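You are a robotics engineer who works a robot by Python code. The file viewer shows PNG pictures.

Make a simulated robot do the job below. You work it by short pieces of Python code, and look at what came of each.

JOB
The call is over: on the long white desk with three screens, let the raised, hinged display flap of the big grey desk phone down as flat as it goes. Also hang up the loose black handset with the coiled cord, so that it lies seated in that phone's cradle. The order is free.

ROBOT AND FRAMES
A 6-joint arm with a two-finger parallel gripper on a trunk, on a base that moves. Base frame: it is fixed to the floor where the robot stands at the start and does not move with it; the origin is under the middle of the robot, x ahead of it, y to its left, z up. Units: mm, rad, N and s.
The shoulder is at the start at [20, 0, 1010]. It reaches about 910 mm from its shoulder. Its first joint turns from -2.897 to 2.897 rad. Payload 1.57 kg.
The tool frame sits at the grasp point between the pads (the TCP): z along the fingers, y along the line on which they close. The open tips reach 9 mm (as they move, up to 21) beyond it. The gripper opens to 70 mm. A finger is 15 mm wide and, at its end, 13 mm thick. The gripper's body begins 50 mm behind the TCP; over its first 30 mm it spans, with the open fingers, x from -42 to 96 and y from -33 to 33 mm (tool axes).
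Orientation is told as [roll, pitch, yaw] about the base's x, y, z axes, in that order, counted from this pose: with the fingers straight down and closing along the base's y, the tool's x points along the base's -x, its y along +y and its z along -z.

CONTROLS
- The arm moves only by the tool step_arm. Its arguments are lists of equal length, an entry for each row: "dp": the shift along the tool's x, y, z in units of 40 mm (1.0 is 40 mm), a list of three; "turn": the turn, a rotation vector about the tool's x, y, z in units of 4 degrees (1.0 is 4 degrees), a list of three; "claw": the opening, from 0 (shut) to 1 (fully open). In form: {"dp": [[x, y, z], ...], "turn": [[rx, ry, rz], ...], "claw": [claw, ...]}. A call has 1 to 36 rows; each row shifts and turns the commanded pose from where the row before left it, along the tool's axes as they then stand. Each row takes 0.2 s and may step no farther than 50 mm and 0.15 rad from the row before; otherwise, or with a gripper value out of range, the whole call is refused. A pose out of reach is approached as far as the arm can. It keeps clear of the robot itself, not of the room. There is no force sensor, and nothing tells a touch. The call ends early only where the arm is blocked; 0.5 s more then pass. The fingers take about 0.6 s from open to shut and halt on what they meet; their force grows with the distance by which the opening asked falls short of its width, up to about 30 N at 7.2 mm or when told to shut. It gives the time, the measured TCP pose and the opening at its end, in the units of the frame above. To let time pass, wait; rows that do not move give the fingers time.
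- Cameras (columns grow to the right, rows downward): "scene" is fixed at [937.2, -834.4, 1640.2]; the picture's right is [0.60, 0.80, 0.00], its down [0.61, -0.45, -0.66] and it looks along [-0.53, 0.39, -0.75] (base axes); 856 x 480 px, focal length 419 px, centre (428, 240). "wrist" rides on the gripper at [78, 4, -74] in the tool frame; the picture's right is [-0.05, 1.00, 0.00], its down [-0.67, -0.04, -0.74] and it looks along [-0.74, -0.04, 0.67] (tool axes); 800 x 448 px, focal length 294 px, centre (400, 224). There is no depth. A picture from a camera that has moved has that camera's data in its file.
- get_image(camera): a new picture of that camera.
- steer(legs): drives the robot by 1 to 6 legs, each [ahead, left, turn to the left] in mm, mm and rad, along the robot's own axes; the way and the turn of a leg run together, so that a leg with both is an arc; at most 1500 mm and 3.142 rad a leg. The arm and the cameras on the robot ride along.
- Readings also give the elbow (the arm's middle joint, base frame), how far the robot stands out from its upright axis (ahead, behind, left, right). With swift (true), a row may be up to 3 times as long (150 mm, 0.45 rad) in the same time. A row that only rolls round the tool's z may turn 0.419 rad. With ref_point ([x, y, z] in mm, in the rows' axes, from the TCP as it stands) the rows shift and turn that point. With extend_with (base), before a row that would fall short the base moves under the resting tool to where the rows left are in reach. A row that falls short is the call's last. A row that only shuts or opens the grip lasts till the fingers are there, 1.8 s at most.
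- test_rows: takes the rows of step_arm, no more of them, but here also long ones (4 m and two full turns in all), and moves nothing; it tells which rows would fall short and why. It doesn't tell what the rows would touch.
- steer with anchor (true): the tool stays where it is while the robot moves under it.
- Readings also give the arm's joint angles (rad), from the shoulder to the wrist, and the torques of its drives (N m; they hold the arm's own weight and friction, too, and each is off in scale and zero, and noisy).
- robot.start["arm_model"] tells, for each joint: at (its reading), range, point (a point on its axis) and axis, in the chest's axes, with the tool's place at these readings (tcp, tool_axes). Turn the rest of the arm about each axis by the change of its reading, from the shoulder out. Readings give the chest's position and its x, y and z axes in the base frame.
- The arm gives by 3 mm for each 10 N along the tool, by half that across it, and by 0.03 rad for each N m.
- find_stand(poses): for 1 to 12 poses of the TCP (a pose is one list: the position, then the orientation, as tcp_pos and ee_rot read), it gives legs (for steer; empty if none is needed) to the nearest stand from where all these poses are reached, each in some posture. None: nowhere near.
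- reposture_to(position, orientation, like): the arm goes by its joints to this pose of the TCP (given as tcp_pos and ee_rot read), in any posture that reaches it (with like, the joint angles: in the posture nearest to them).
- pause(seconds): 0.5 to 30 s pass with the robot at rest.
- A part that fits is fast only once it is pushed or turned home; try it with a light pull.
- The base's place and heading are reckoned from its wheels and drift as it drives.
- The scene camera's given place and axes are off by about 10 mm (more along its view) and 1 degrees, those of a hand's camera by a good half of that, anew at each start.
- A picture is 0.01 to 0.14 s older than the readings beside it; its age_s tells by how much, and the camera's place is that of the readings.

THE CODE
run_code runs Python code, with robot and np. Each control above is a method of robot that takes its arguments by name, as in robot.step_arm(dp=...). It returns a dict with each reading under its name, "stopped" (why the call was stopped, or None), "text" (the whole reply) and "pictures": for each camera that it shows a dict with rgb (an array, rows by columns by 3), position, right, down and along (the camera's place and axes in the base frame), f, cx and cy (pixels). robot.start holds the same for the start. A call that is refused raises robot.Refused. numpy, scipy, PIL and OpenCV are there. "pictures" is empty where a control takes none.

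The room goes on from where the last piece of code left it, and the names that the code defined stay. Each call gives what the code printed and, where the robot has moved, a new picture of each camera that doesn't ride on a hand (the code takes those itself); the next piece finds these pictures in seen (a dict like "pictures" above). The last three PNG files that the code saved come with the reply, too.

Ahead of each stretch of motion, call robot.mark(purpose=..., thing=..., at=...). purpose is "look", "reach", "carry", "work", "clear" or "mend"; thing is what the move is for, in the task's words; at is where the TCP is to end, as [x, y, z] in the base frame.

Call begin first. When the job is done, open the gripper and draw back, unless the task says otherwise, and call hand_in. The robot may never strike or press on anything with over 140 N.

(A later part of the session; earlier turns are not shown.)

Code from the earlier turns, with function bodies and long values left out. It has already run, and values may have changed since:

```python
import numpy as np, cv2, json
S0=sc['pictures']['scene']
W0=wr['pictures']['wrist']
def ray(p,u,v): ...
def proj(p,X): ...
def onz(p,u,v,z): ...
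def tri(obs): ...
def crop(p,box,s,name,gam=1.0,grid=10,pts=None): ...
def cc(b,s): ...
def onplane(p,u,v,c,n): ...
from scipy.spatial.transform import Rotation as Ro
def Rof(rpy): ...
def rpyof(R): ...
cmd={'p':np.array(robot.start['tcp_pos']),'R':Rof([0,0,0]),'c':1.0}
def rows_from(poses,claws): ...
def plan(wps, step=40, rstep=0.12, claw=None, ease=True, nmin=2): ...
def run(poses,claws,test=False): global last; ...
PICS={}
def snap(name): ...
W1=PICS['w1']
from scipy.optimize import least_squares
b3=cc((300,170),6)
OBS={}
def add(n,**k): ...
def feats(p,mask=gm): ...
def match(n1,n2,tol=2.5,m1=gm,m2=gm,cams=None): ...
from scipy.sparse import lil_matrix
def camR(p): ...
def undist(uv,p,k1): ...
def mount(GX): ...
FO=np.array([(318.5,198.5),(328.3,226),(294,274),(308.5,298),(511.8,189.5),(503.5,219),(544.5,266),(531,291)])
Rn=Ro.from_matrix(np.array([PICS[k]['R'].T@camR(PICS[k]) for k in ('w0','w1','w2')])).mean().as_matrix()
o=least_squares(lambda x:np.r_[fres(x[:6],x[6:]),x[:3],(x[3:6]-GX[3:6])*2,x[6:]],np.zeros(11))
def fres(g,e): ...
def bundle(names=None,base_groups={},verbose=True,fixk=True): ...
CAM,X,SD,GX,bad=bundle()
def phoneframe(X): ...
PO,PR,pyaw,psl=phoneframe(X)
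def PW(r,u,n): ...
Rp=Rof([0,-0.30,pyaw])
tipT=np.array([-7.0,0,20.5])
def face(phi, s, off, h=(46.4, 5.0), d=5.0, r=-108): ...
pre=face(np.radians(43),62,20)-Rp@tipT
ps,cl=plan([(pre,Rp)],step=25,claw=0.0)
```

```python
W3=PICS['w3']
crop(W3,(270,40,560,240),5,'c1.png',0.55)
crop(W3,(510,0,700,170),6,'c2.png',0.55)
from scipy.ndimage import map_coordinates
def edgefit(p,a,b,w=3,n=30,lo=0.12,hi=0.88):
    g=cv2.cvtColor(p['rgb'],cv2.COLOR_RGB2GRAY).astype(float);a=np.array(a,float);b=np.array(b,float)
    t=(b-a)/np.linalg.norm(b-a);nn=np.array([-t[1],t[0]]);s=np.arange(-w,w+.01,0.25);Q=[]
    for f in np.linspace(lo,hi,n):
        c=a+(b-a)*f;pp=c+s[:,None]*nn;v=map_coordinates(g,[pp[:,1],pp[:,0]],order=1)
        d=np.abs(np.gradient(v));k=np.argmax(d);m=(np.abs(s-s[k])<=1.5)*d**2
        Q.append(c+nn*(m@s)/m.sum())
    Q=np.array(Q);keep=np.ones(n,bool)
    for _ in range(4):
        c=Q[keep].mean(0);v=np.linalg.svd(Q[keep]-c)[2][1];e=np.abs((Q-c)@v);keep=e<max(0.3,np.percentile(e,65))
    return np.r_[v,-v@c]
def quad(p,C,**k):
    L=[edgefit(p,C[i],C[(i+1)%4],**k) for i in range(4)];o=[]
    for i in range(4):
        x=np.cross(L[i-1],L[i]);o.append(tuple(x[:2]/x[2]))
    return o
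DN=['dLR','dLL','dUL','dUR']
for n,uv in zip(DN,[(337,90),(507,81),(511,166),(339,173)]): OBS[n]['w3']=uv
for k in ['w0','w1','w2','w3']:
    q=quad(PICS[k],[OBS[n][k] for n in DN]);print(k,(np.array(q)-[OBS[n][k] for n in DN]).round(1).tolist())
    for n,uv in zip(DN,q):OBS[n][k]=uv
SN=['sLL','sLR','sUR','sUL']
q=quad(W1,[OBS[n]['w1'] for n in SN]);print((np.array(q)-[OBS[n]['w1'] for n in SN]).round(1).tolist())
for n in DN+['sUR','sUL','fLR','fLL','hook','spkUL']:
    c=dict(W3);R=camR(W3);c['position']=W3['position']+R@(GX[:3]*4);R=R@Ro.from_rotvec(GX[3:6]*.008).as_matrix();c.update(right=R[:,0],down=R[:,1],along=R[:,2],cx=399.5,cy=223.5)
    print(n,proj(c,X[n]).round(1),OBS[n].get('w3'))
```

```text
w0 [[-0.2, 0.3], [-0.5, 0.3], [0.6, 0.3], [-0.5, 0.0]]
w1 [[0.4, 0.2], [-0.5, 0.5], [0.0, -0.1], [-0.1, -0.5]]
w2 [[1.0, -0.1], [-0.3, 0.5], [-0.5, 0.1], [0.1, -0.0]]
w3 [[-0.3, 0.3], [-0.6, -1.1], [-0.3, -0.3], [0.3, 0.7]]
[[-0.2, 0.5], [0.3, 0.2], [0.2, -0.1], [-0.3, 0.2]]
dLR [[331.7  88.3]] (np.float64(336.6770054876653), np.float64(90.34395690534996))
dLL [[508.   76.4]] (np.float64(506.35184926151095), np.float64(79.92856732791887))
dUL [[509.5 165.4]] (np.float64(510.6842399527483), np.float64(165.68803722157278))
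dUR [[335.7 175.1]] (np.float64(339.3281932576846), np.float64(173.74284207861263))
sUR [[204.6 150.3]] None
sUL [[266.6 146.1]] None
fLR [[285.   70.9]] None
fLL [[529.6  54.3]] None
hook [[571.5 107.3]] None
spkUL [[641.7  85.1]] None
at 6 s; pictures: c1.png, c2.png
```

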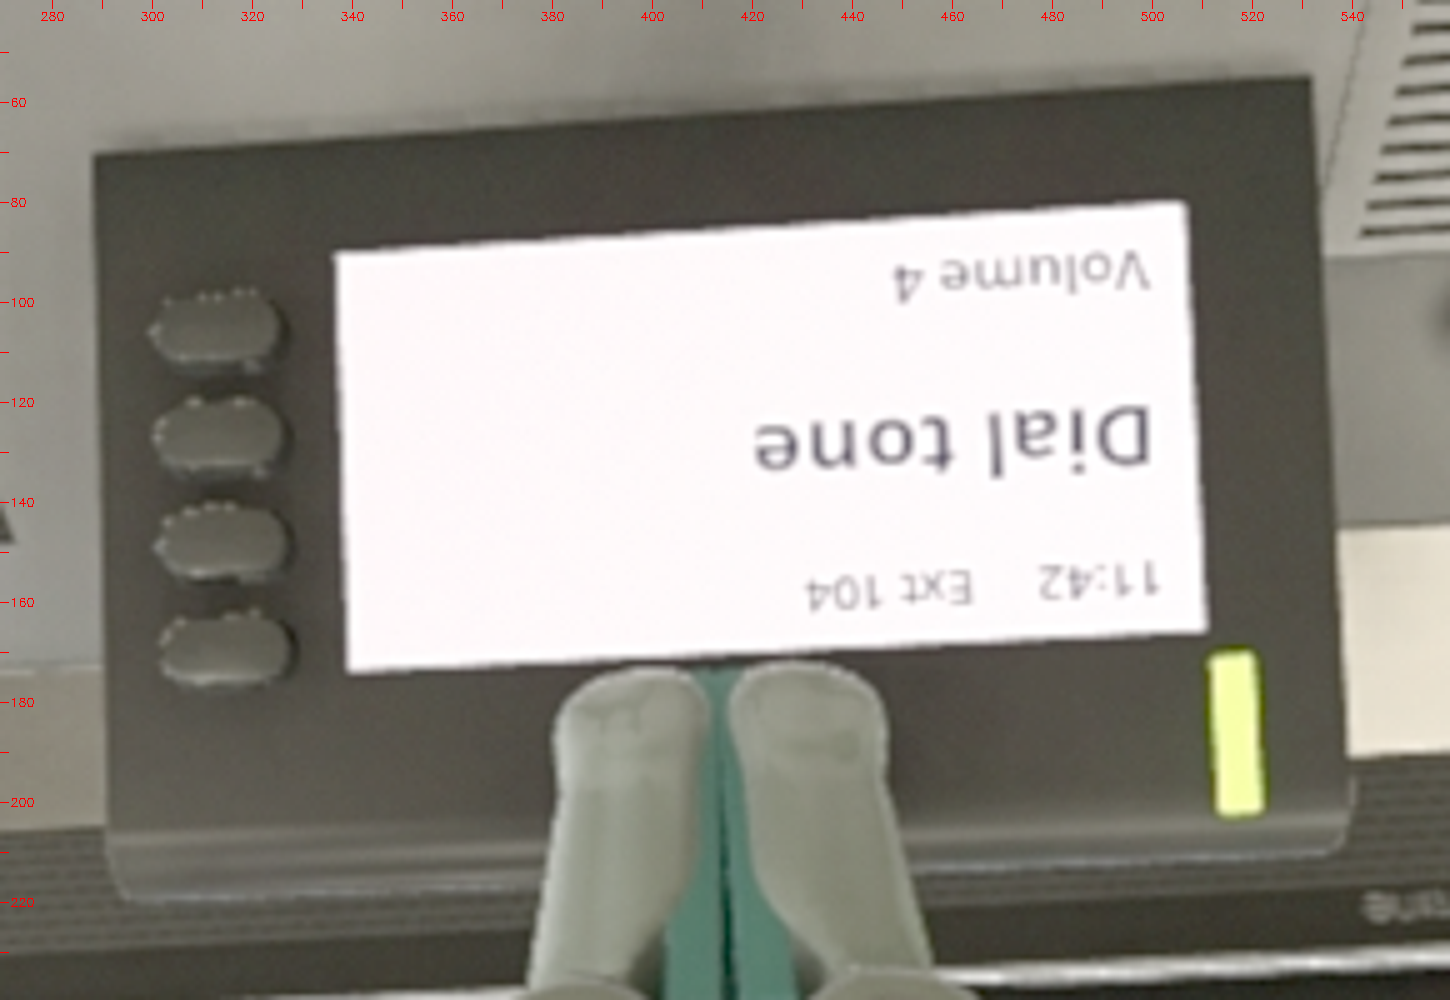

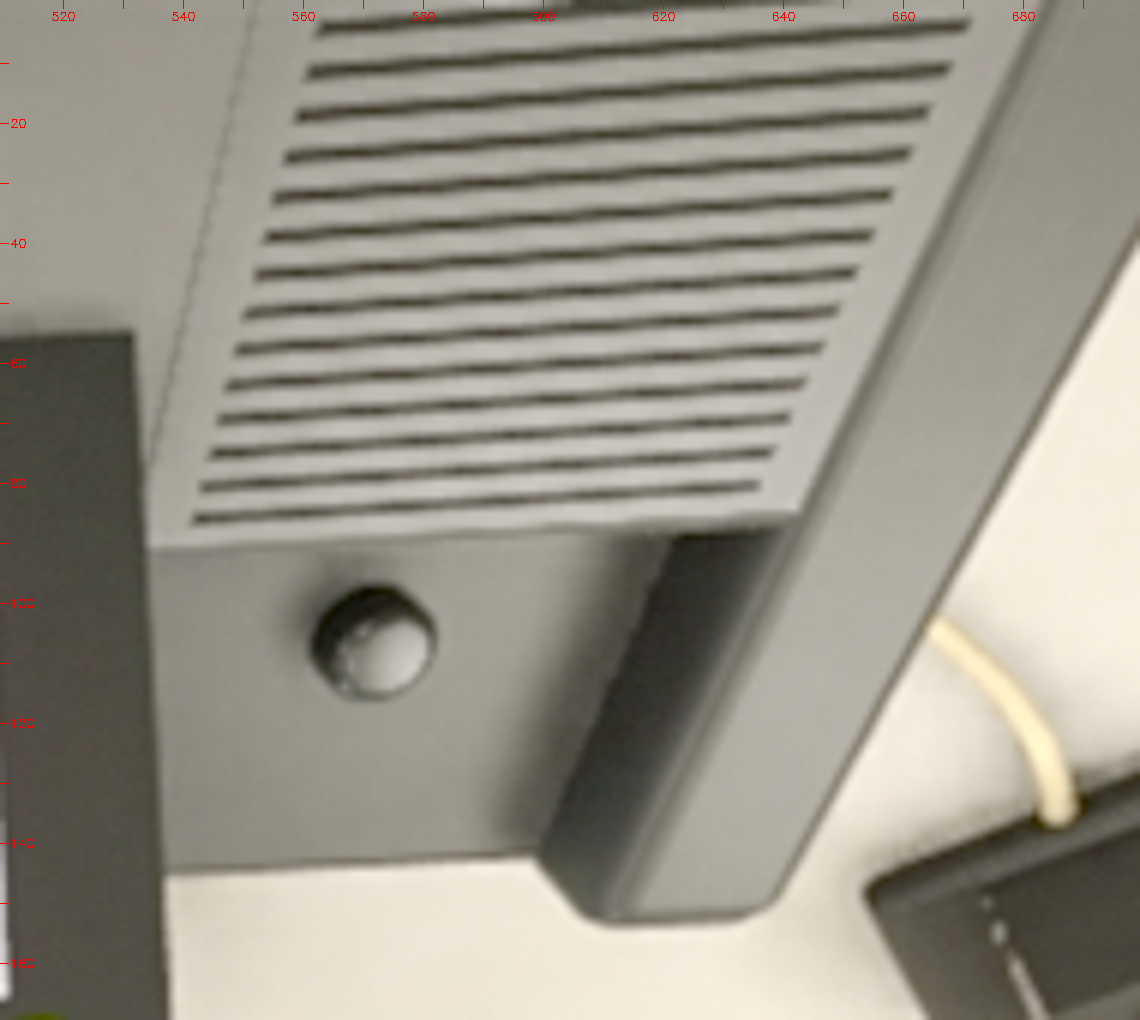

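```python
d1=cc((270,40),5);d2=cc((510,0),6)
add('fLR',w3=d1(93,156));add('fLL',w3=d1(1311,74));add('led',w3=d1(1236,734));add('spkUL',w3=d2(800,512));add('hook',w3=d2(378,650))
add('sUR',w3=(208.5,150.5));add('sUL',w3=(271.5,147.5))
add('floorUL',w3=d2(537,857),w2=b3(1122,395))
add('grUR',w3=d2(192,519),w2=b3(828,220));add('grUL',w3=d2(760,485),w2=b3(1129,209))
for k in ('fULb','fURb','spkUR'): OBS.pop(k,None)
for n in ['a_w0_w2_30','a_w0_w2_29','a_w0_w2_6']: OBS.pop(n,None)
gm0=np.full((448,800),255,np.uint8);cv2.fillPoly(gm0,[np.array([(372,165),(455,165),(490,260),(530,365),(600,400),(600,448),(255,448),(290,375),(340,320),(355,240)])],0)
match('w2','w3',m2=gm0,tol=4);match('w1','w3',m2=gm0,tol=4)
CAM,X,SD,GX,bad=bundle()
for n in bad:
    if n.startswith('a_'): del OBS[n]
CAM,X,SD,GX,bad=bundle()
PO,PR,pyaw,psl=phoneframe(X);print(PO)
for n in X:
    if not n.startswith('a_'):print(n,X[n].round(1),SD[n].round(1),((X[n]-PO)@PR).round(1))
def toolcam():
    R=Rn@Ro.from_rotvec(GX[3:6]*.008).as_matrix()
    return dict(position=np.array([78,4,-74.])+Rn@(GX[:3]*4),right=R[:,0],down=R[:,1],along=R[:,2],f=294.1,cx=399.5,cy=223.5)
TC=toolcam();print(TC['position'])
print('tip',onplane(TC,*d1(718,670),np.array([7.4,0,0]),np.array([1.,0,0])))
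c=CAM['w3'];Rt=camR(c)@camR(TC).T;tt=c['position']-Rt@TC['position'];print('tcp by fit',tt,cmd['p'])
```

```text
w2 w3 128
w1 w3 25
rms 0.52 mount t [-4.6 -3.6  1.4] [0.3 0.6 1.2] rot deg [ 0.23 -0.38  0.2 ] [0.16 0.17 0.11] base [0. 0. 0. 0.] fing [ 0.2 -0.2 -0.1  0.3 -0.3  0.3] 0.5
w0 [-0.2 -0.2 -0.   0.6  0.3 -0.5]; w1 [-0.   0.9 -0.4 -0.5 -0.8 -0.2]; w2 [-0.2  0.2  0.3 -0.3 -0.2  0. ]; s [ 1.1 -0.4 -0.7 -0.5 -0.3 -0.5]; w3 [ 0.3 -0.9  0.1  0.1  0.6  0.3]; 
bad [('a_w2_w3_88', 'w2', 3.5), ('a_w2_w3_19', 'w2', 3.4), ('a_w2_w3_25', 'w2', 3.2), ('a_w1_w3_24', 'w3', 2.9), ('a_w1_w3_24', 'w1', 2.7), ('a_w2_w3_26', 'w2', 2.7), ('a_w2_w3_117', 'w3', 2.5), ('a_w2_w3_117', 'w2', 2.3)]
rms 0.42 mount t [-4.5 -3.6  1.3] [0.3 0.6 1.2] rot deg [ 0.2  -0.44  0.2 ] [0.16 0.17 0.11] base [0. 0. 0. 0.] fing [ 0.2 -0.2 -0.1  0.3 -0.3  0.4] 0.6
w0 [-0.2 -0.3  0.   0.6  0.5 -0.5]; w1 [ 0.1  0.9 -0.3 -0.3 -0.7 -0.2]; w2 [-0.   0.1  0.4 -0.2 -0.   0.1]; s [ 1.1 -0.4 -0.7 -0.6 -0.3 -0.4]; w3 [ 0.  -0.7 -0.1 -0.2 -0.   0. ]; 
bad [('a_w2_w3_6', 'w2', 2.0), ('a_w2_w3_5', 'w2', 2.0), ('stopR', 'w2', 2.0), ('a_w2_w3_54', 'w2', 2.0), ('a_w2_w3_57', 'w2', 1.9), ('a_w0_w1_44', 'w1', 1.8), ('dLL', 's', 1.7), ('stopR', 'w0', 1.6)]
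yaw 0.9967397403978216 0.994686276912788 slope 21.81124714738215
[ 464.25446368 -131.33398809  810.48537064]
dLR [426.8 -59.6 837.5] [1.4 1.5 1.8] [-70.4  47.1  10.3]
dLL [355.  -13.6 837.9] [1.  1.6 1.7] [-155.7   46.9   10.7]
dUL [3.641e+02 5.000e-01 8.774e+02] [1.  1.7 1.5] [-155.7   77.2   41.2]
dUR [435.8 -45.7 877.4] [1.6 1.7 1.6] [-70.4  77.2  41.1]
fLR [444.9 -77.1 827.2] [1.5 1.5 1.8] [-45.7  38.8   2.5]
fLL [341.7 -10.6 827.1] [1.  1.5 1.7] [-168.5   38.5    2.5]
led [364.1   4.6 887.1] [1.  1.6 1.4] [-157.9   83.9   48.9]
sLL [ 406.4 -184.5  779.6] [1.6 1.3 2.2] [-19.7 -82.1  -0.4]
sLR [ 439.  -206.1  780.3] [1.7 1.3 2.1] [ 19.4 -82.2   0.4]
sUR [522.1 -78.7 841.5] [1.9 1.6 1.7] [20.  81.8  0.7]
sUL [489.5 -56.1 840.5] [1.8 1.6 1.7] [-19.7  82.5  -0.7]
k0 [337.7 -93.2 797.6] [1.4 1.6 2.5] [-126.9  -38.9    1.7]
k8 [344.3 -82.4 804.7] [1.5 1.7 2.5] [-127.3  -24.4    3.5]
k5 [352.9 -69.6 809.2] [1.6 1.9 2.7] [-127.    -8.5    2.1]
k2 [358.8 -59.7 817.5] [1.7 2.1 2.7] [-127.5    5.3    5.5]
k* [319.2 -77.3 794.4] [1.3 1.7 2.5] [-151.2  -37.    -2.5]
k- [305.5 -95.2 788.9] [1.2 1.5 2.4] [-152.9  -59.9    0.8]
k+ [ 321.3 -106.7  788.6] [1.3 1.5 2.4] [-133.4  -61.     0.8]
k# [ 356.8 -107.3  799.7] [1.5 1.6 2.5] [-103.3  -39.5    4.2]
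k3 [379.3 -72.1 817.4] [1.9 2.  2.8] [-103.5    5.9    5.1]
nD [ 391.3 -131.3  797.9] [1.8 1.5 2.5] [-61.3 -41.4   3.1]
nU [ 406.8 -107.9  808.4] [2.  1.7 2.7] [-60.9 -11.5   2.3]
nL [ 385.1 -109.6  801.6] [1.8 1.6 2.6] [-78.3 -26.2   1. ]
spkLL [254.4 -29.  797. ] [1.  1.7 2.1] [-231.8  -31.    -2.1]
spkLR [302.6 -60.5 798.1] [1.1 1.6 2.1] [-174.2  -30.9   -1. ]
spkUL [298.3  39.  832.3] [1.  1.6 1.6] [-231.8   57.3    0.6]
hook [330.8  39.1 828. ] [1.  1.7 1.7] [-204.6   72.1  -10. ]
creaseL [242.5 -48.  774.1] [1.  1.6 2.3] [-231.4  -60.4  -15.1]
stopL [238.2 -84.1 771.1] [1.  1.4 2.2] [-215.5  -91.8   -5.7]
stopR [259.5 -99.1 773.5] [1.1 1.4 2.3] [-189.5  -91.9   -3.1]
paper [ 315.5 -559.   737.8] [2.3 1.9 3.1] [ 107.3 -435.4   95.9]
pen [ 548.7 -494.4  744.5] [2.8 1.9 2.7] [ 268. -265.   35.]
red [ 676.4 -903.5  752.9] [4.  3.2 3.3] [ 597.4 -516.4  144.6]
map0 [ 487.5   62.5 1023.8] [1.8 2.1 1.4] [-85.7 242.1 132.9]
map1 [ 549.7   25.7 1075. ] [2.1 2.1 1.3] [-13.5 263.7 179.4]
map2 [ 627.2  -21.7 1049.1] [2.3 2.  1.5] [ 77.3 256.3 154.5]
map3 [638.1 -30.2 971.7] [2.3 2.1 1.7] [ 91.  226.4  83.1]
floorUL [321.5  78.2 832.4] [1.1 2.6 2.1] [-233.7   99.5  -16.2]
grUR [342.    7.3 831.8] [1.  2.1 2.1] [-177.9   54.4    1.2]
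grUL [300.8  35.1 830.7] [1.  2.  1.9] [-2.277e+02  5.490e+01 -1.000e-01]
[ 79.65658521  -0.43302889 -70.41235583]
tip [ 7.4         0.16842235 20.90594021]
tcp by fit [391.02181473 -46.98957224 919.21574461] [390.49747233 -47.49440489 918.69867975]
at 6 s; pictures: none, as the robot has not moved
```

```python
cN=PR@np.array([0,-0.712,0.702]);print('top edge',((onplane(CAM['w3'],370,204.5,X['dUL'],cN)-PO)@PR))
tipT=np.array([-7.0,0,20.7])
H=dict(h=(42,0.0),d=3.8)
ps=[(face(np.radians(45),68,o,**H)-Rp@tipT,Rp) for o in (14,7,2)]
for ph,s_ in zip(np.linspace(43,14,9),np.linspace(68,64,9)): ps.append((face(np.radians(ph),s_,0,**H)-Rp@tipT,Rp))
print([p[0].round(1).tolist() for p in ps])
robot.mark(purpose='work',thing='display flap of the desk phone',at=(face(0,62,0,**H)-Rp@tipT).round().tolist())
run(ps,[0.0]*len(ps));snap('w4')
```

```text
top edge [-85.57159849  88.4901327   52.66060333]
[[393.4, -41.9, 913.3], [396.9, -36.5, 910.6], [399.4, -32.7, 908.6], [401.6, -29.3, 906.9], [403.6, -26.2, 904.8], [405.6, -23.2, 902.4], [407.4, -20.4, 899.8], [409.1, -17.8, 897.0], [410.7, -15.3, 894.1], [412.2, -13.0, 891.0], [413.5, -10.9, 887.7], [414.8, -9.0, 884.3]]
stopped None t 8.8 tcp [415.9, -8.9, 885.9] [-0.002, -0.302, 0.999] w 0.0 | err [1.1 0.1 1.6]
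 q [0.157, 0.286, 0.0, 2.271, 0.567, 0.529, -1.641] tau [0.07, -12.38, 1.47, -6.39, 0.42, 0.27, -0.29]
at 9 s; pictures: scene, w4.png
```

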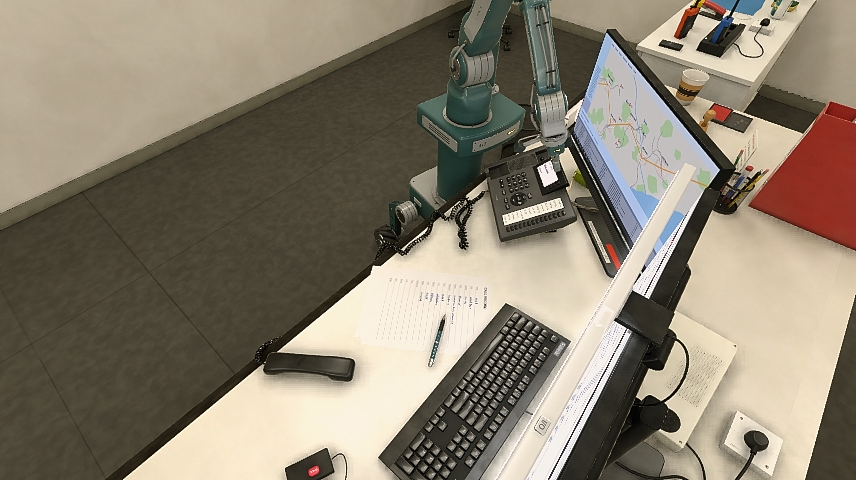

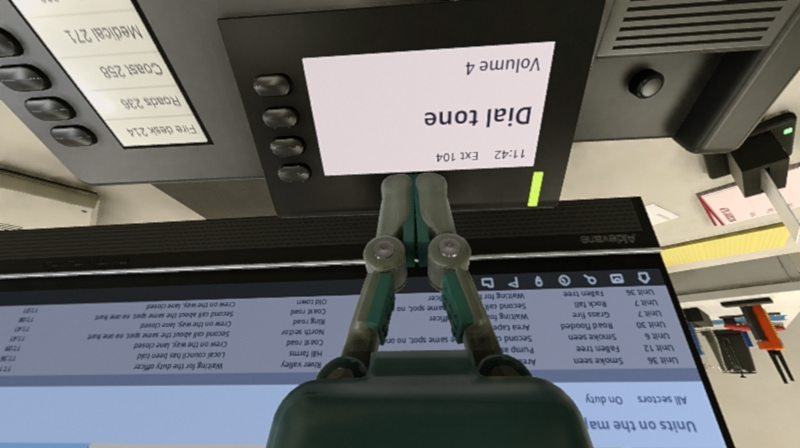

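```python
W4=PICS['w4']
def calcam(p):
    R=camR(p);t=0.5*p['position']+0.5*(p['tcp']+p['R']@np.array([78,4,-74.]))+R@(GX[:3]*4);R=R@Ro.from_rotvec(GX[3:6]*.008).as_matrix()
    return dict(p,position=t,right=R[:,0],down=R[:,1],along=R[:,2],cx=399.5,cy=223.5)
def pnp(c,P3,uv,sp=1.0,sr=0.003,spx=0.6):
    R=camR(c);t=c['position'];P3=np.array(P3);uv=np.array(uv)
    def mk(x):
        Q=R@Ro.from_rotvec(x[3:]*sr).as_matrix();return dict(c,position=t+x[:3]*sp,right=Q[:,0],down=Q[:,1],along=Q[:,2])
    o=least_squares(lambda x:np.r_[((proj(mk(x),P3)-uv)/spx).ravel(),x],np.zeros(6),loss='soft_l1')
    print('pnp',(o.x[:3]*sp).round(1),np.degrees(o.x[3:]*sr).round(2),'res',np.abs(proj(mk(o.x),P3)-uv).mean().round(2),np.abs(proj(mk(o.x),P3)-uv).max().round(1));return mk(o.x)
def flappose(c,q):
    def pts(x):
        cs,sn=np.cos(x[2]),np.sin(x[2]);L=43.0
        return [PW(-70.4+x[3],x[0],x[1]),PW(-155.7+x[3],x[0],x[1]),PW(-155.7+x[3],x[0]+L*cs,x[1]+L*sn),PW(-70.4+x[3],x[0]+L*cs,x[1]+L*sn)]
    o=least_squares(lambda x:(proj(c,pts(x))-np.array(q)).ravel(),[50,6,0.2,0]);print('flap u,n',o.x[:2].round(1),'deg',np.degrees(o.x[2]).round(1),'dr',o.x[3].round(1),o.fun.round(1));return o.x
q4=quad(W4,[(302,58),(555,41),(531,166),(325,176)],hi=0.95,lo=0.05);print(q4)
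c4=calcam(W4)
N=['sUR','sUL','hook','grUR','floorUL','spkUL']
print(proj(c4,[X[n] for n in N]).round(1))
f3=flappose(CAM['w3'],[OBS[n]['w3'] for n in DN]);f4=flappose(c4,q4)
crop(W4,(540,0,800,200),5,'c1.png',0.55);crop(W4,(60,0,340,230),5,'c2.png',0.55)
```

```text
[(np.float64(301.24199358039306), np.float64(57.71567040927174)), (np.float64(554.9789854663873), np.float64(40.74196830397758)), (np.float64(533.0460036468463), np.float64(165.7308687425409)), (np.float64(324.1746228977776), np.float64(175.42820224301923))]
[[122.7 146.3]
 [212.  141.8]
 [645.9  84.5]
 [611.9  46.4]
 [671.3 135.7]
 [768.   45.2]]
flap u,n [47.1 10.3] deg 45.5 dr -0.1 [ 0.1 -0.1 -0.1  0.   0.   0.  -0.   0.1]
flap u,n [50.5  5.4] deg 13.2 dr -0.3 [ 0.  -0.3  0.   0.  -0.2  0.2  0.2  0.2]
at 9 s; pictures: c1.png, c2.png
```

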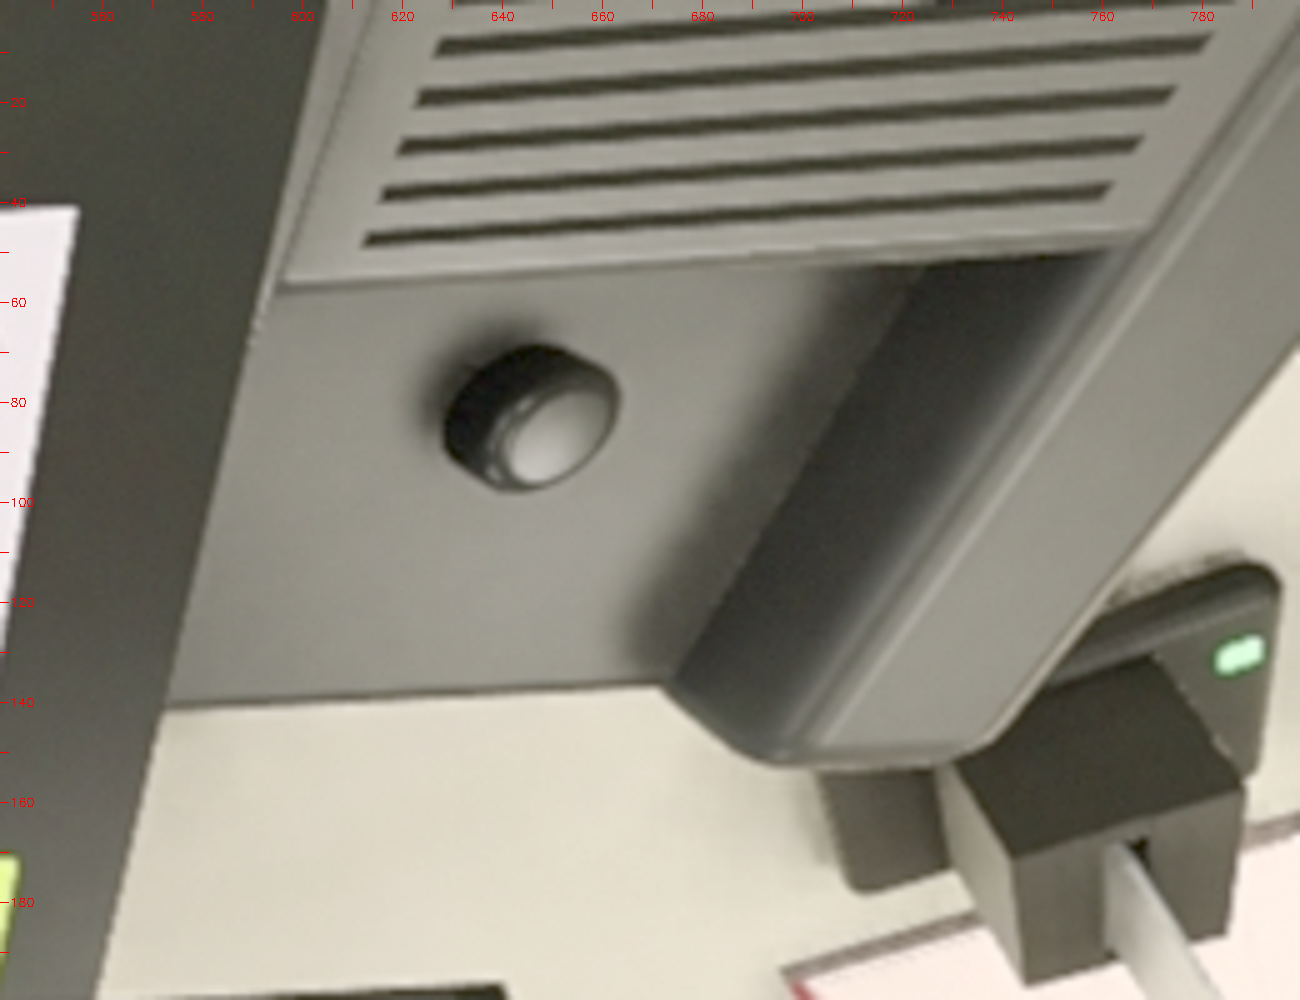

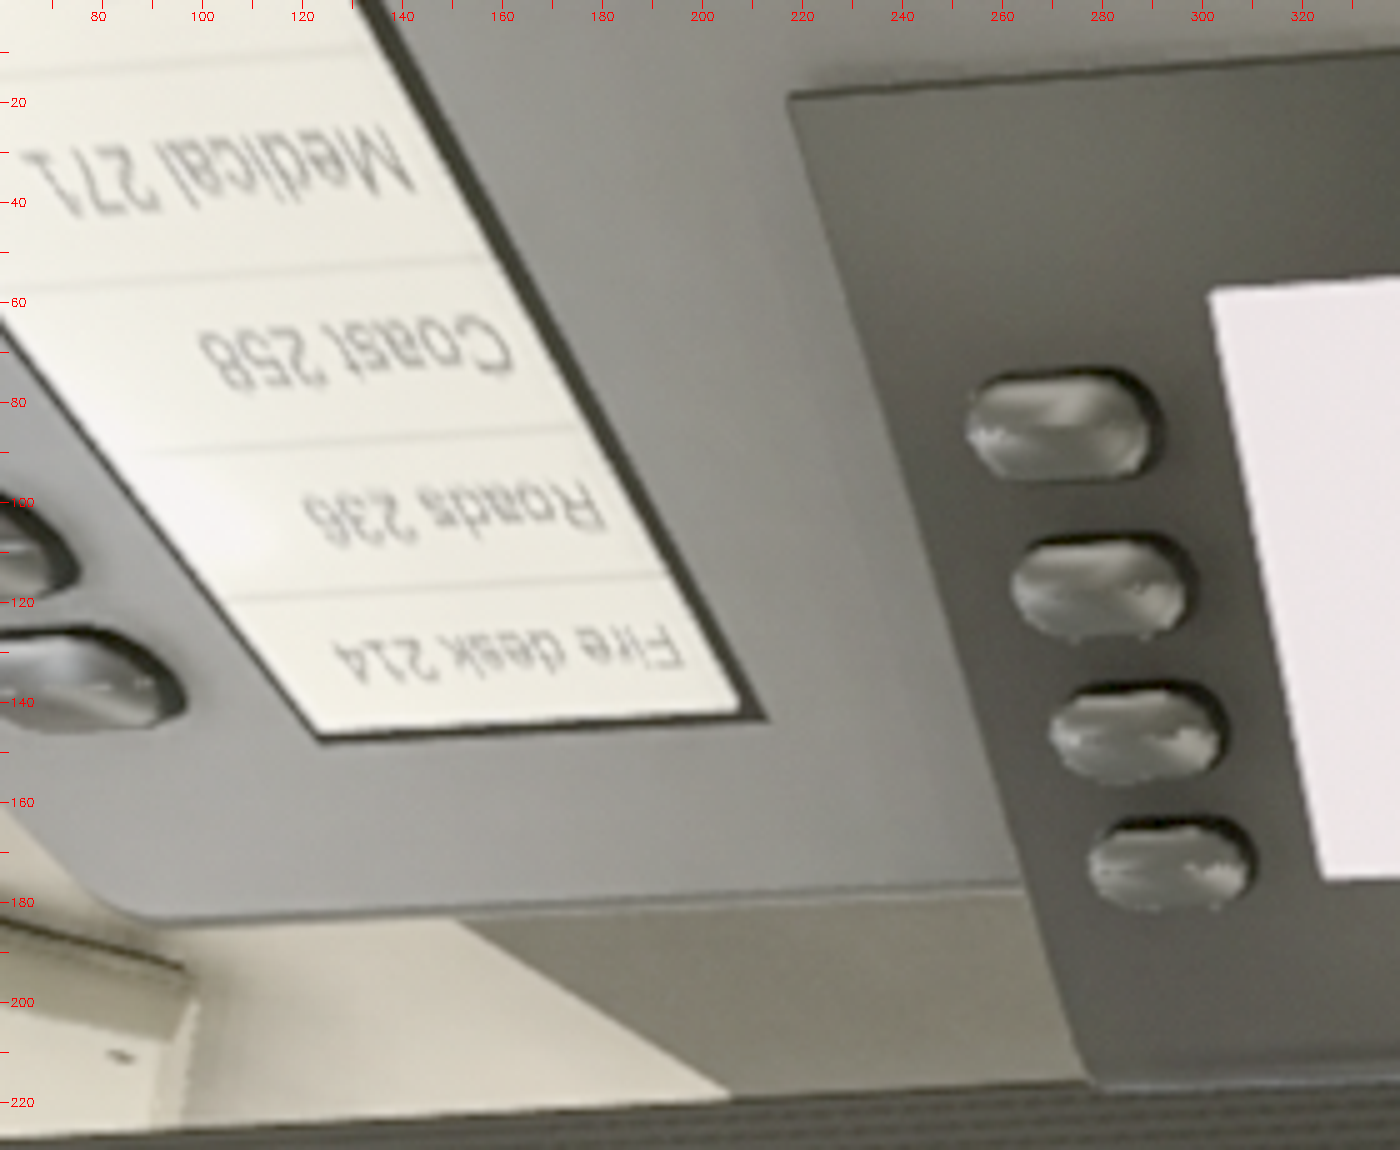

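```python
def flapcheck(name,guess):
    p=snap(name);c=calcam(p)
    cs,sn=np.cos(guess[2]),np.sin(guess[2])
    C=proj(c,[PW(-70.4,guess[0],guess[1]),PW(-155.7,guess[0],guess[1]),PW(-155.7,guess[0]+43*cs,guess[1]+43*sn),PW(-70.4,guess[0]+43*cs,guess[1]+43*sn)])
    q=quad(p,C,w=9,lo=.05,hi=.95);q=quad(p,q,lo=.05,hi=.95)
    # register the camera on the phone's body, by tracking from picture w4
    ref={'sUR':(124.5,146.3),'sUL':(207.3,141.6),'grUR':(612,47.8),'floorUL':(672.3,136.3),'grUL':(761.8,36.5)}
    out=[]
    g=cv2.cvtColor(p['rgb'],cv2.COLOR_RGB2GRAY);g4=cv2.cvtColor(W4['rgb'],cv2.COLOR_RGB2GRAY)
    for n,uv in ref.items():
        P3=onplane(c4,*uv,X[n],PR[:,2]);e=proj(c,P3)[0]
        a=proj(c4,[P3+PR@np.array(d) for d in [(5,5,0),(5,-5,0),(-5,-5,0),(-5,5,0)]]);b=proj(c,[P3+PR@np.array(d) for d in [(5,5,0),(5,-5,0),(-5,-5,0),(-5,5,0)]])
        Wp=cv2.warpPerspective(g4,cv2.getPerspectiveTransform(a.astype('f'),b.astype('f')),(800,448));x,y=np.round(e).astype(int)
        if not(22<x<778 and 22<y<426):continue
        r=cv2.matchTemplate(g[y-22:y+23,x-22:x+23],Wp[y-10:y+11,x-10:x+11],cv2.TM_CCOEFF_NORMED);j,i=np.unravel_index(r.argmax(),r.shape)
        if 0<i<24 and 0<j<24:
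            di=0.5*(r[j,i-1]-r[j,i+1])/(r[j,i-1]-2*r[j,i]+r[j,i+1]);dj=0.5*(r[j-1,i]-r[j+1,i])/(r[j-1,i]-2*r[j,i]+r[j+1,i])
            out.append((P3,e+[i+di-12,j+dj-12]));print(n,np.round([i+di-12,j+dj-12],1),r.max().round(2),end='; ')
    c2=pnp(c,[o[0] for o in out],[o[1] for o in out],sp=2,sr=0.006)
    return flappose(c2,q),c2
ps=[(face(np.radians(ph),s_,0,**H)-Rp@tipT,Rp) for ph,s_ in zip((10.5,7,4),(63.5,63,62.5))]
run(ps,[0.0]*3)
f5,c5=flapcheck('w5',(50.8,3.6,np.radians(3)))
```

```text
stopped None t 9.8 tcp [417.8, -5.4, 883.0] [-0.003, -0.312, 1.001] w 0.0 | err [ 0.4 -0.6  8.6]
 q [0.148, 0.298, 0.0, 2.267, 0.595, 0.518, -1.66] tau [0.38, -5.12, 1.36, -2.46, -0.12, -0.11, -0.26]
sUL [9.5 7.4] 0.97; grUR [ 1.9 -3.2] 0.81; floorUL [-9.4  4.4] 0.99; pnp [ 1.6 -4.3 -0.3] [0.23 0.36 0.46] res 3.67 11.9
flap u,n [47.3  4.6] deg 7.4 dr 1.6 [-0.6 -1.6  0.1 -0.4 -1.8 -0.9  2.4  3.6]
at 10 s; pictures: scene, w5.png
```

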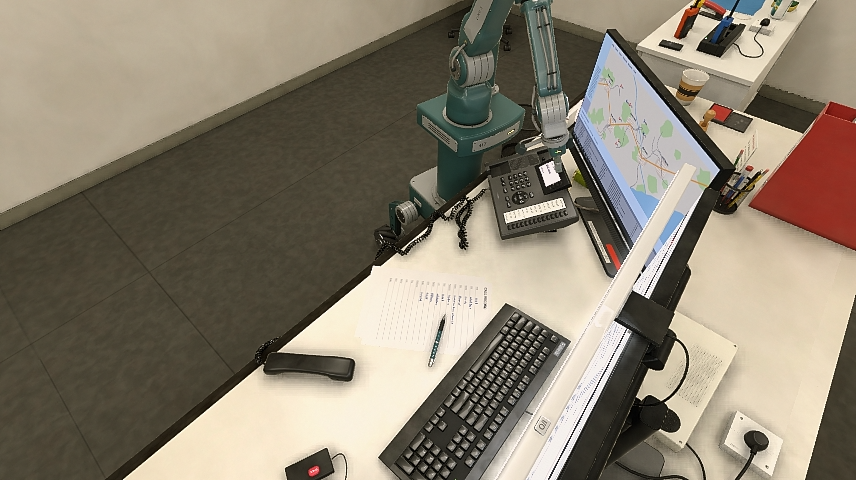

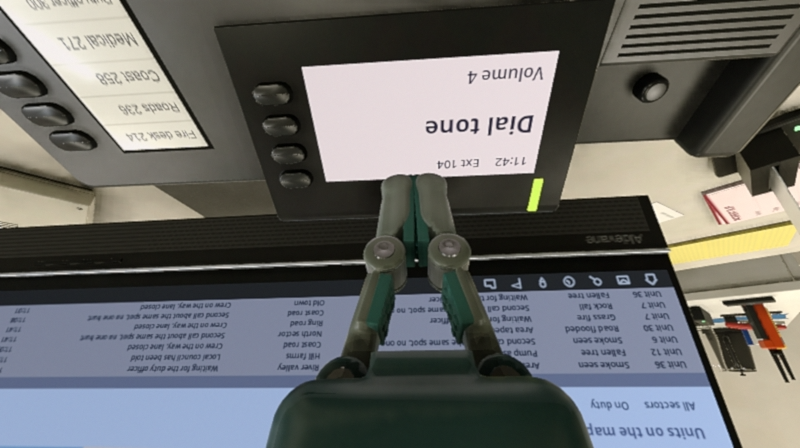

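```python
W5=PICS['w5'];c5=calcam(W5)
q5=quad(W5,[(301,66),(559,50),(534,172),(326,182)],lo=.05,hi=.95)
g=cv2.cvtColor(W5['rgb'],cv2.COLOR_RGB2GRAY);g4=cv2.cvtColor(W4['rgb'],cv2.COLOR_RGB2GRAY)
ref=[(124.5,146.3),(207.3,141.6),(612,47.8),(761.8,36.5),(625,19),(775,19),(152,33),(90,183),(130,63)]
p1,st,er=cv2.calcOpticalFlowPyrLK(g4,g,np.array(ref,'f'),None,winSize=(21,21),maxLevel=2);print((p1-ref).round(1))
P3=[onplane(c4,*uv,PO,PR[:,2]) for uv in ref]
c5b=pnp(c5,P3,p1,sp=10,sr=0.05);flappose(c5b,q5)
crop(seen['scene'],(470,130,600,255),6,'c1.png',0.6);crop(S0,(470,130,600,255),6,'c2.png',0.6)
```

```text
[[-0.5  4.3]
 [ 0.   4.6]
 [ 5.5  7.2]
 [ 8.5  7.7]
 [11.4 -2.5]
 [ 9.9  7.7]
 [-4.9  6.9]
 [ 0.3  1.5]
 [-3.4  6.9]]
pnp [-4. -9. -5.] [-3.09  0.37  0.24] res 1.02 9.9
flap u,n [50.6  5.4] deg 13.2 dr 0.1 [ 0.  -0.3  0.1  0.  -0.3  0.   0.2  0.3]
at 10 s; pictures: c1.png, c2.png
```

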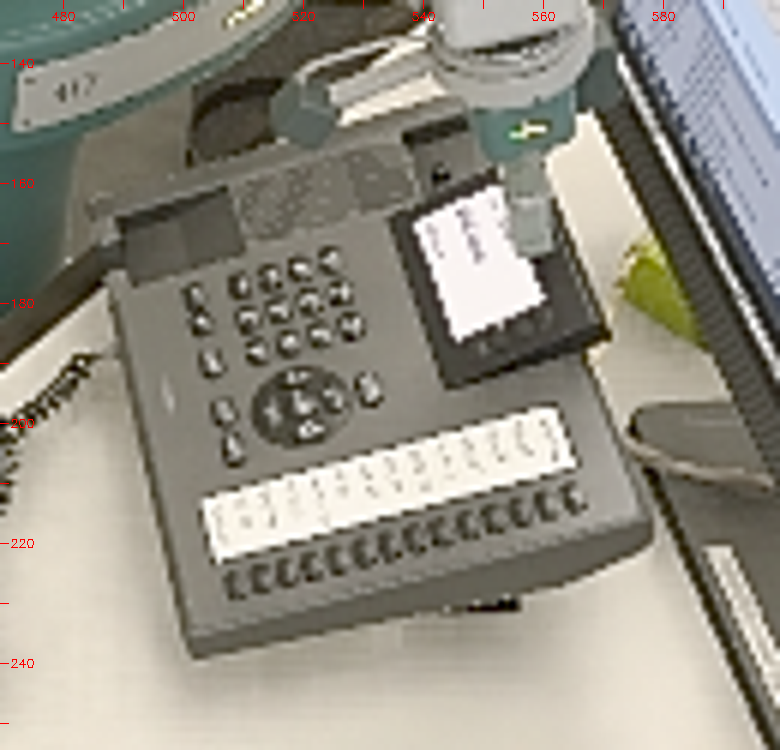

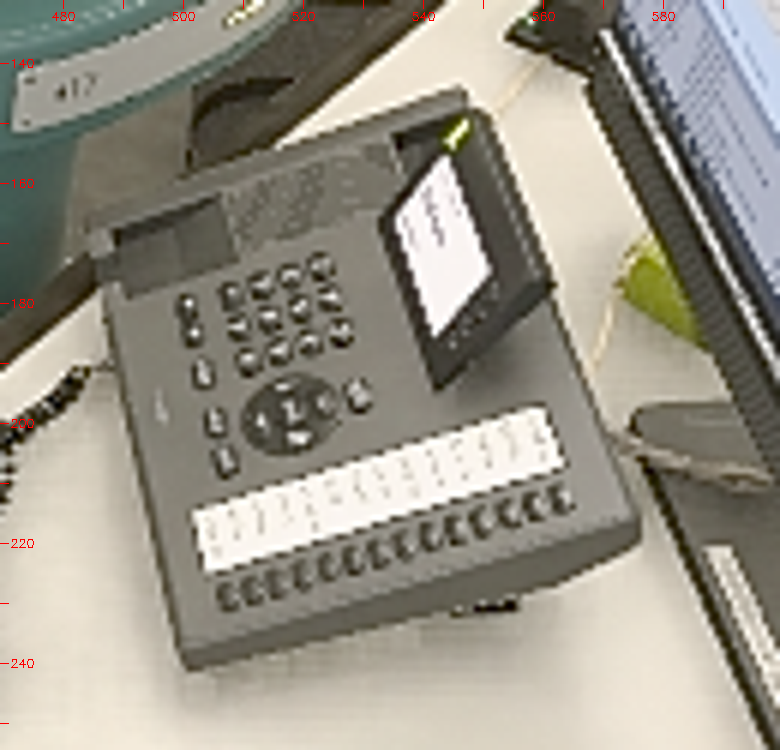

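```python
robot.mark(purpose='clear',thing='display flap of the desk phone',at=[345,-135,970])
ps=[(face(np.radians(ph),s_,0,**H)-Rp@tipT,Rp) for ph,s_ in zip((7,10,13,16,22),(63,63.5,64,64,64))]
keep=dict(cmd);cmd['p']=ps[-1][0]
p2,_=plan([([398,-38,925],Rof([0,-0.22,pyaw])),([345,-135,970],Rof([0,0,0.98]))],step=35)
cmd.update(keep)
run(ps+p2,[0.0]*(len(ps)+2)+[1.0]*(len(p2)-2));snap('w6')
```

```text
stopped None t 12.5 tcp [345.5, -134.5, 971.8] [0.002, 0.0, 0.98] w 70.1 | err [0.5 0.5 1.8]
 q [0.391, 0.052, 0.0, 2.234, 0.0, 0.857, -1.372] tau [0.23, -9.24, 1.36, -8.63, 0.01, 0.22, -0.22]
at 12 s; pictures: scene, w6.png
```

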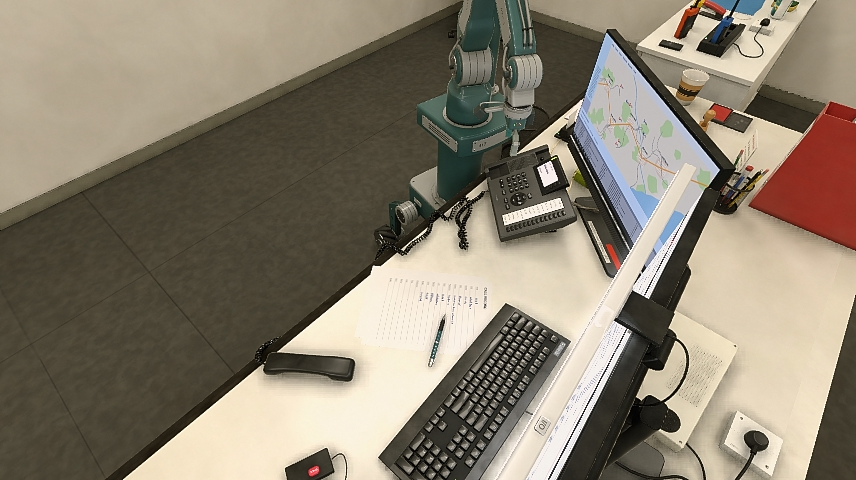

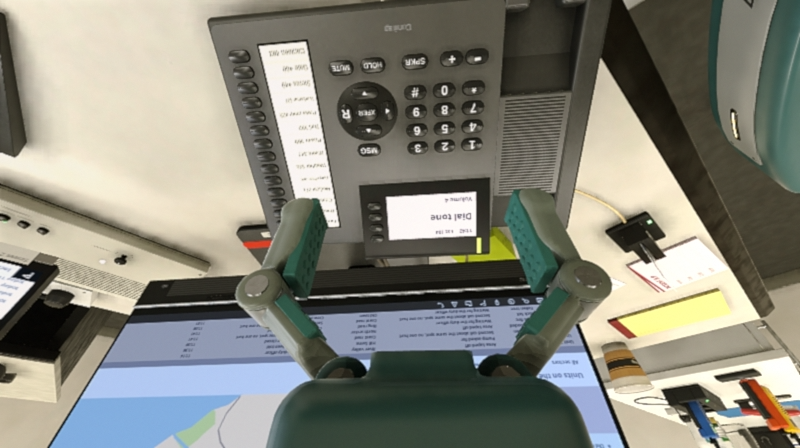

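```python
W6=PICS['w6'];c6=calcam(W6)
def track(cA,cB,P3s,normal=None,hs=8,sr=10,minc=0.75):
    # find points (seen in calibrated picture cA) in picture cB by plane-warped template matching
    normal=PR if normal is None else normal
    g=cv2.cvtColor(cB['rgb'],cv2.COLOR_RGB2GRAY);ga=cv2.cvtColor(cA['rgb'],cv2.COLOR_RGB2GRAY);out=[]
    Hh,Ww=g.shape
    for P3 in P3s:
        e=proj(cB,P3)[0];Q=[P3+normal@np.array(d) for d in [(9,9,0),(9,-9,0),(-9,-9,0),(-9,9,0)]]
        x,y=np.round(e).astype(int);m=hs+sr
        if not(m<x<Ww-m-1 and m<y<Hh-m-1):out.append(None);continue
        Wp=cv2.warpPerspective(ga,cv2.getPerspectiveTransform(proj(cA,Q).astype('f'),proj(cB,Q).astype('f')),(Ww,Hh))
        r=cv2.matchTemplate(g[y-m:y+m+1,x-m:x+m+1],Wp[y-hs:y+hs+1,x-hs:x+hs+1],cv2.TM_CCOEFF_NORMED);j,i=np.unravel_index(r.argmax(),r.shape)
        if 0<i<2*sr and 0<j<2*sr and r.max()>minc:
            di=0.5*(r[j,i-1]-r[j,i+1])/(r[j,i-1]-2*r[j,i]+r[j,i+1]);dj=0.5*(r[j-1,i]-r[j+1,i])/(r[j-1,i]-2*r[j,i]+r[j+1,i])
            out.append(e+[i+di-sr,j+dj-sr])
        else: out.append(None)
    return out
BN=['sLL','sLR','k0','k8','k5','k2','k*','k-','k+','k#','k3','nD','nU','nL','spkLL','spkLR','sUR','sUL','grUL','grUR']
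t=track(CAM['w2'],c6,[X[n] for n in BN],sr=6)
ok=[i for i,x in enumerate(t) if x is not None];print([(BN[i],(t[i]-proj(c6,X[BN[i]])[0]).round(1).tolist()) for i in ok])
c6b=pnp(c6,[X[BN[i]] for i in ok],[t[i] for i in ok],sp=2,sr=0.006)
q6=quad(W6,[(386,196),(477,191),(474,235),(389,239)]);flappose(c6b,q6)
crop(W6,(440,0,630,260),5,'c1.png',0.5)
crop(S0,(245,330,375,400),10,'c2.png',0.55,grid=5)
crop(W0,(85,170,245,265),8,'c3.png',0.55,grid=5)
```

```text
[('sLL', [0.3, -2.3]), ('sLR', [0.1, -1.8]), ('k0', [1.0, -1.9]), ('k8', [0.6, -1.7]), ('k5', [0.9, -1.7]), ('k2', [-0.1, -1.2]), ('k*', [2.2, -2.3]), ('k-', [1.4, -2.2]), ('k+', [1.4, -2.2]), ('k#', [0.0, -1.6]), ('k3', [0.1, -1.4]), ('nD', [0.5, -1.2]), ('nU', [0.8, -1.3]), ('nL', [0.4, -1.8]), ('spkLL', [1.4, -2.1]), ('spkLR', [1.3, -1.9]), ('grUL', [1.1, -1.4]), ('grUR', [1.3, -1.1])]
pnp [ 0.7  0.6 -0.4] [-0.15 -0.09  0.02] res 0.25 1.2
flap u,n [49.8  5.7] deg 12.7 dr -0.2 [ 0.   0.1 -0.1  0.   0.1 -0.1 -0.1  0. ]
at 12 s; pictures: c1.png, c2.png, c3.png
```

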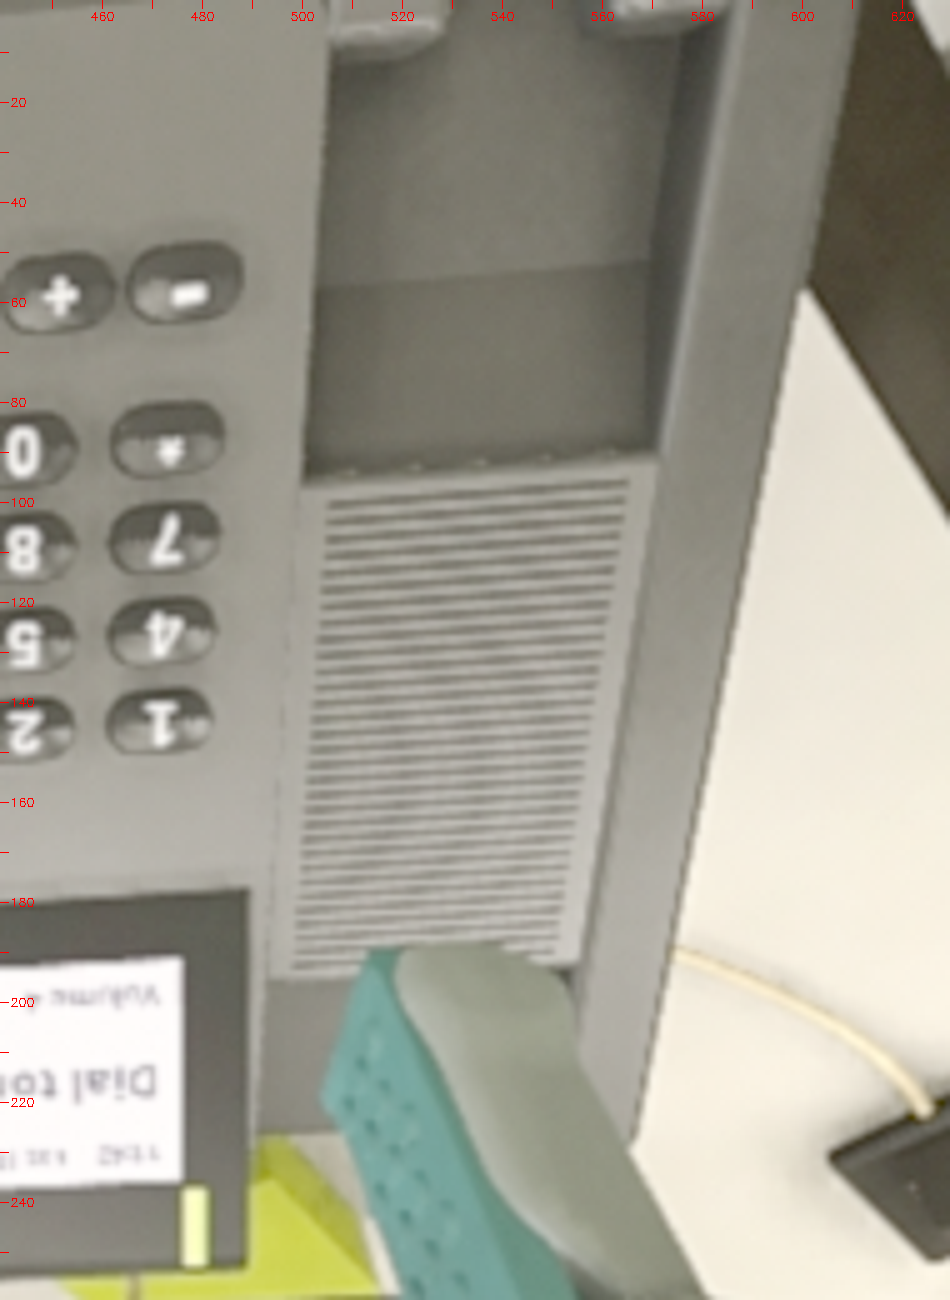

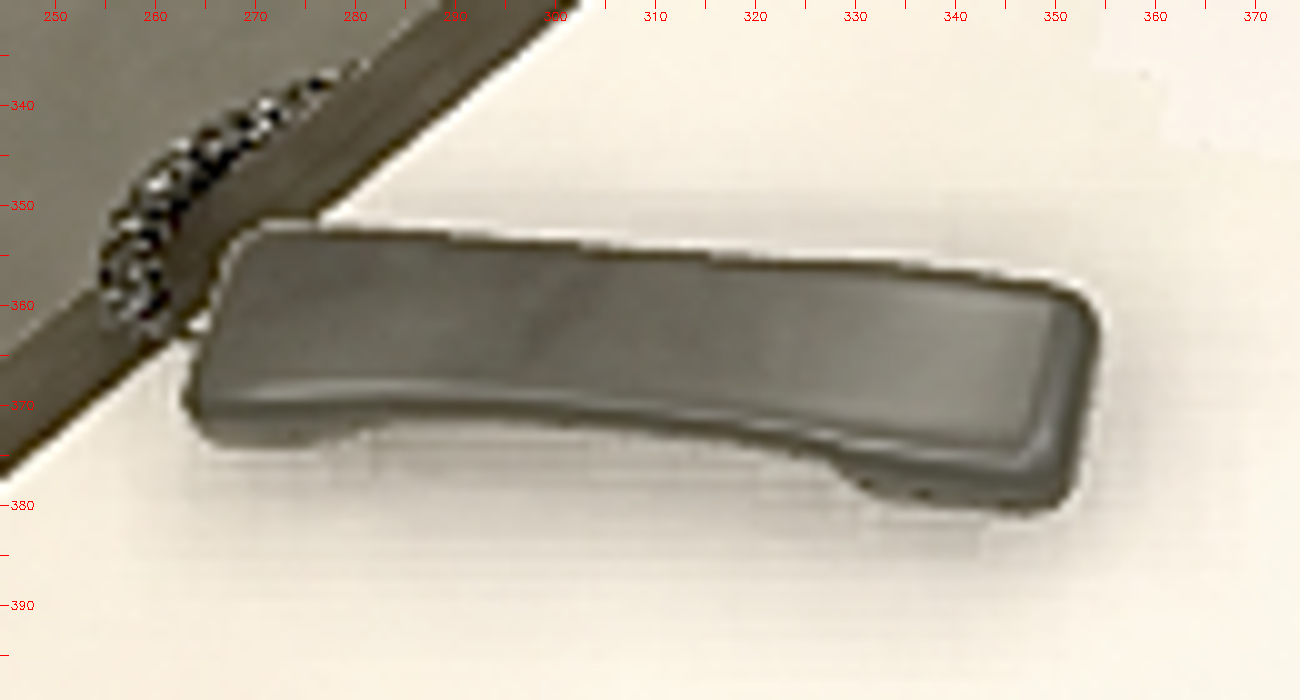

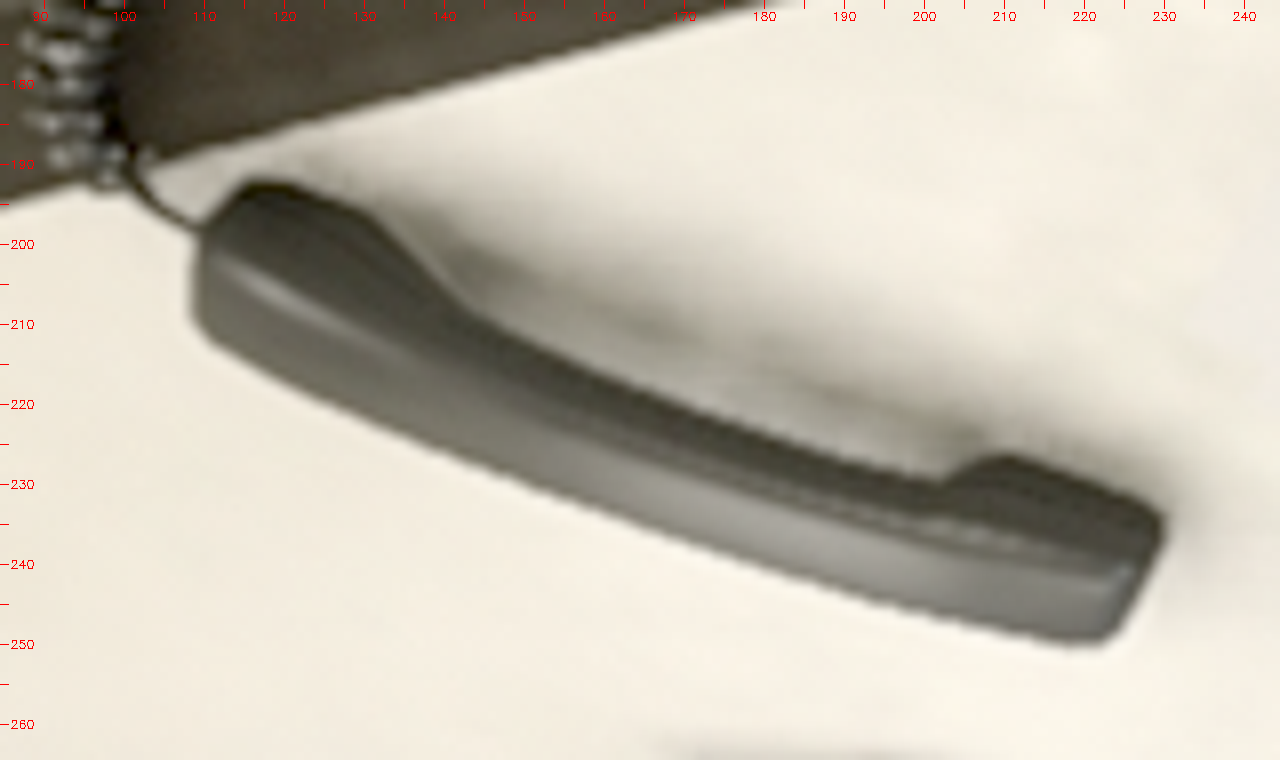

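```python
hs=cc((245,330),10)
A=onz(CAM['s'],*hs(215,315),768);B=onz(CAM['s'],*hs(1075,385),768);print(A,B,np.linalg.norm(A-B))
hc=(A+B)/2;hy=np.arctan2(*(B-A)[[1,0]]);print(hc,hy)
drive=np.array([-10,-390,0.])
tgt=hc-110*np.array([np.cos(hy),np.sin(hy),0]);tgt[2]=930
robot.mark(purpose='reach',thing='black handset',at=tgt.round().tolist())
run(*plan([(tgt-drive,Rof([0,0,hy]))],step=46))
r=robot.steer(legs=[[drive[0],drive[1],0]]);print(r['text']);last=r
snap('w7')
```

```text
[ 424.37214442 -891.43633244  768.        ] [ 548.36620607 -747.83876473  768.        ] 189.72292634391525
[ 486.36917524 -819.63754859  768.        ] 0.8585265668102146
stopped None t 15.6 tcp [424.7, -513.1, 933.9] [0.005, -0.001, 0.861] w 70.1 | err [ 0.2 -0.2  3.9]
 q [0.902, 0.874, 0.0, 1.044, -0.002, 1.225, -1.763] tau [0.03, -24.05, 1.47, -9.43, 0.08, 0.15, -0.22]
clock: 18.6
tcp_pos: [409.6, -892.2, 933.2]
ee_rot: [0.004, 0.0, 0.855]
gripper_width: 70.1
joint angles: [0.904, 0.876, 0.0, 1.044, -0.002, 1.225, -1.763]
joint torques: [0.49, -23.89, 1.5, -9.48, 0.14, 0.08, -0.29]
elbow: [192.8, -615.1, 1213.7]
robot x, y, heading: [-11.7, -377.7, -0.004]
stands out: [480.0, 374.0, 327.0, 598.0]
chest position: [-11.5, -378.7, 1008.8]
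chest axes: [[1.0, -0.0035, -0.0012], [0.0035, 1.0, 0.0015], [0.0012, -0.0015, 1.0]]
at 19 s; pictures: scene, w7.png
```

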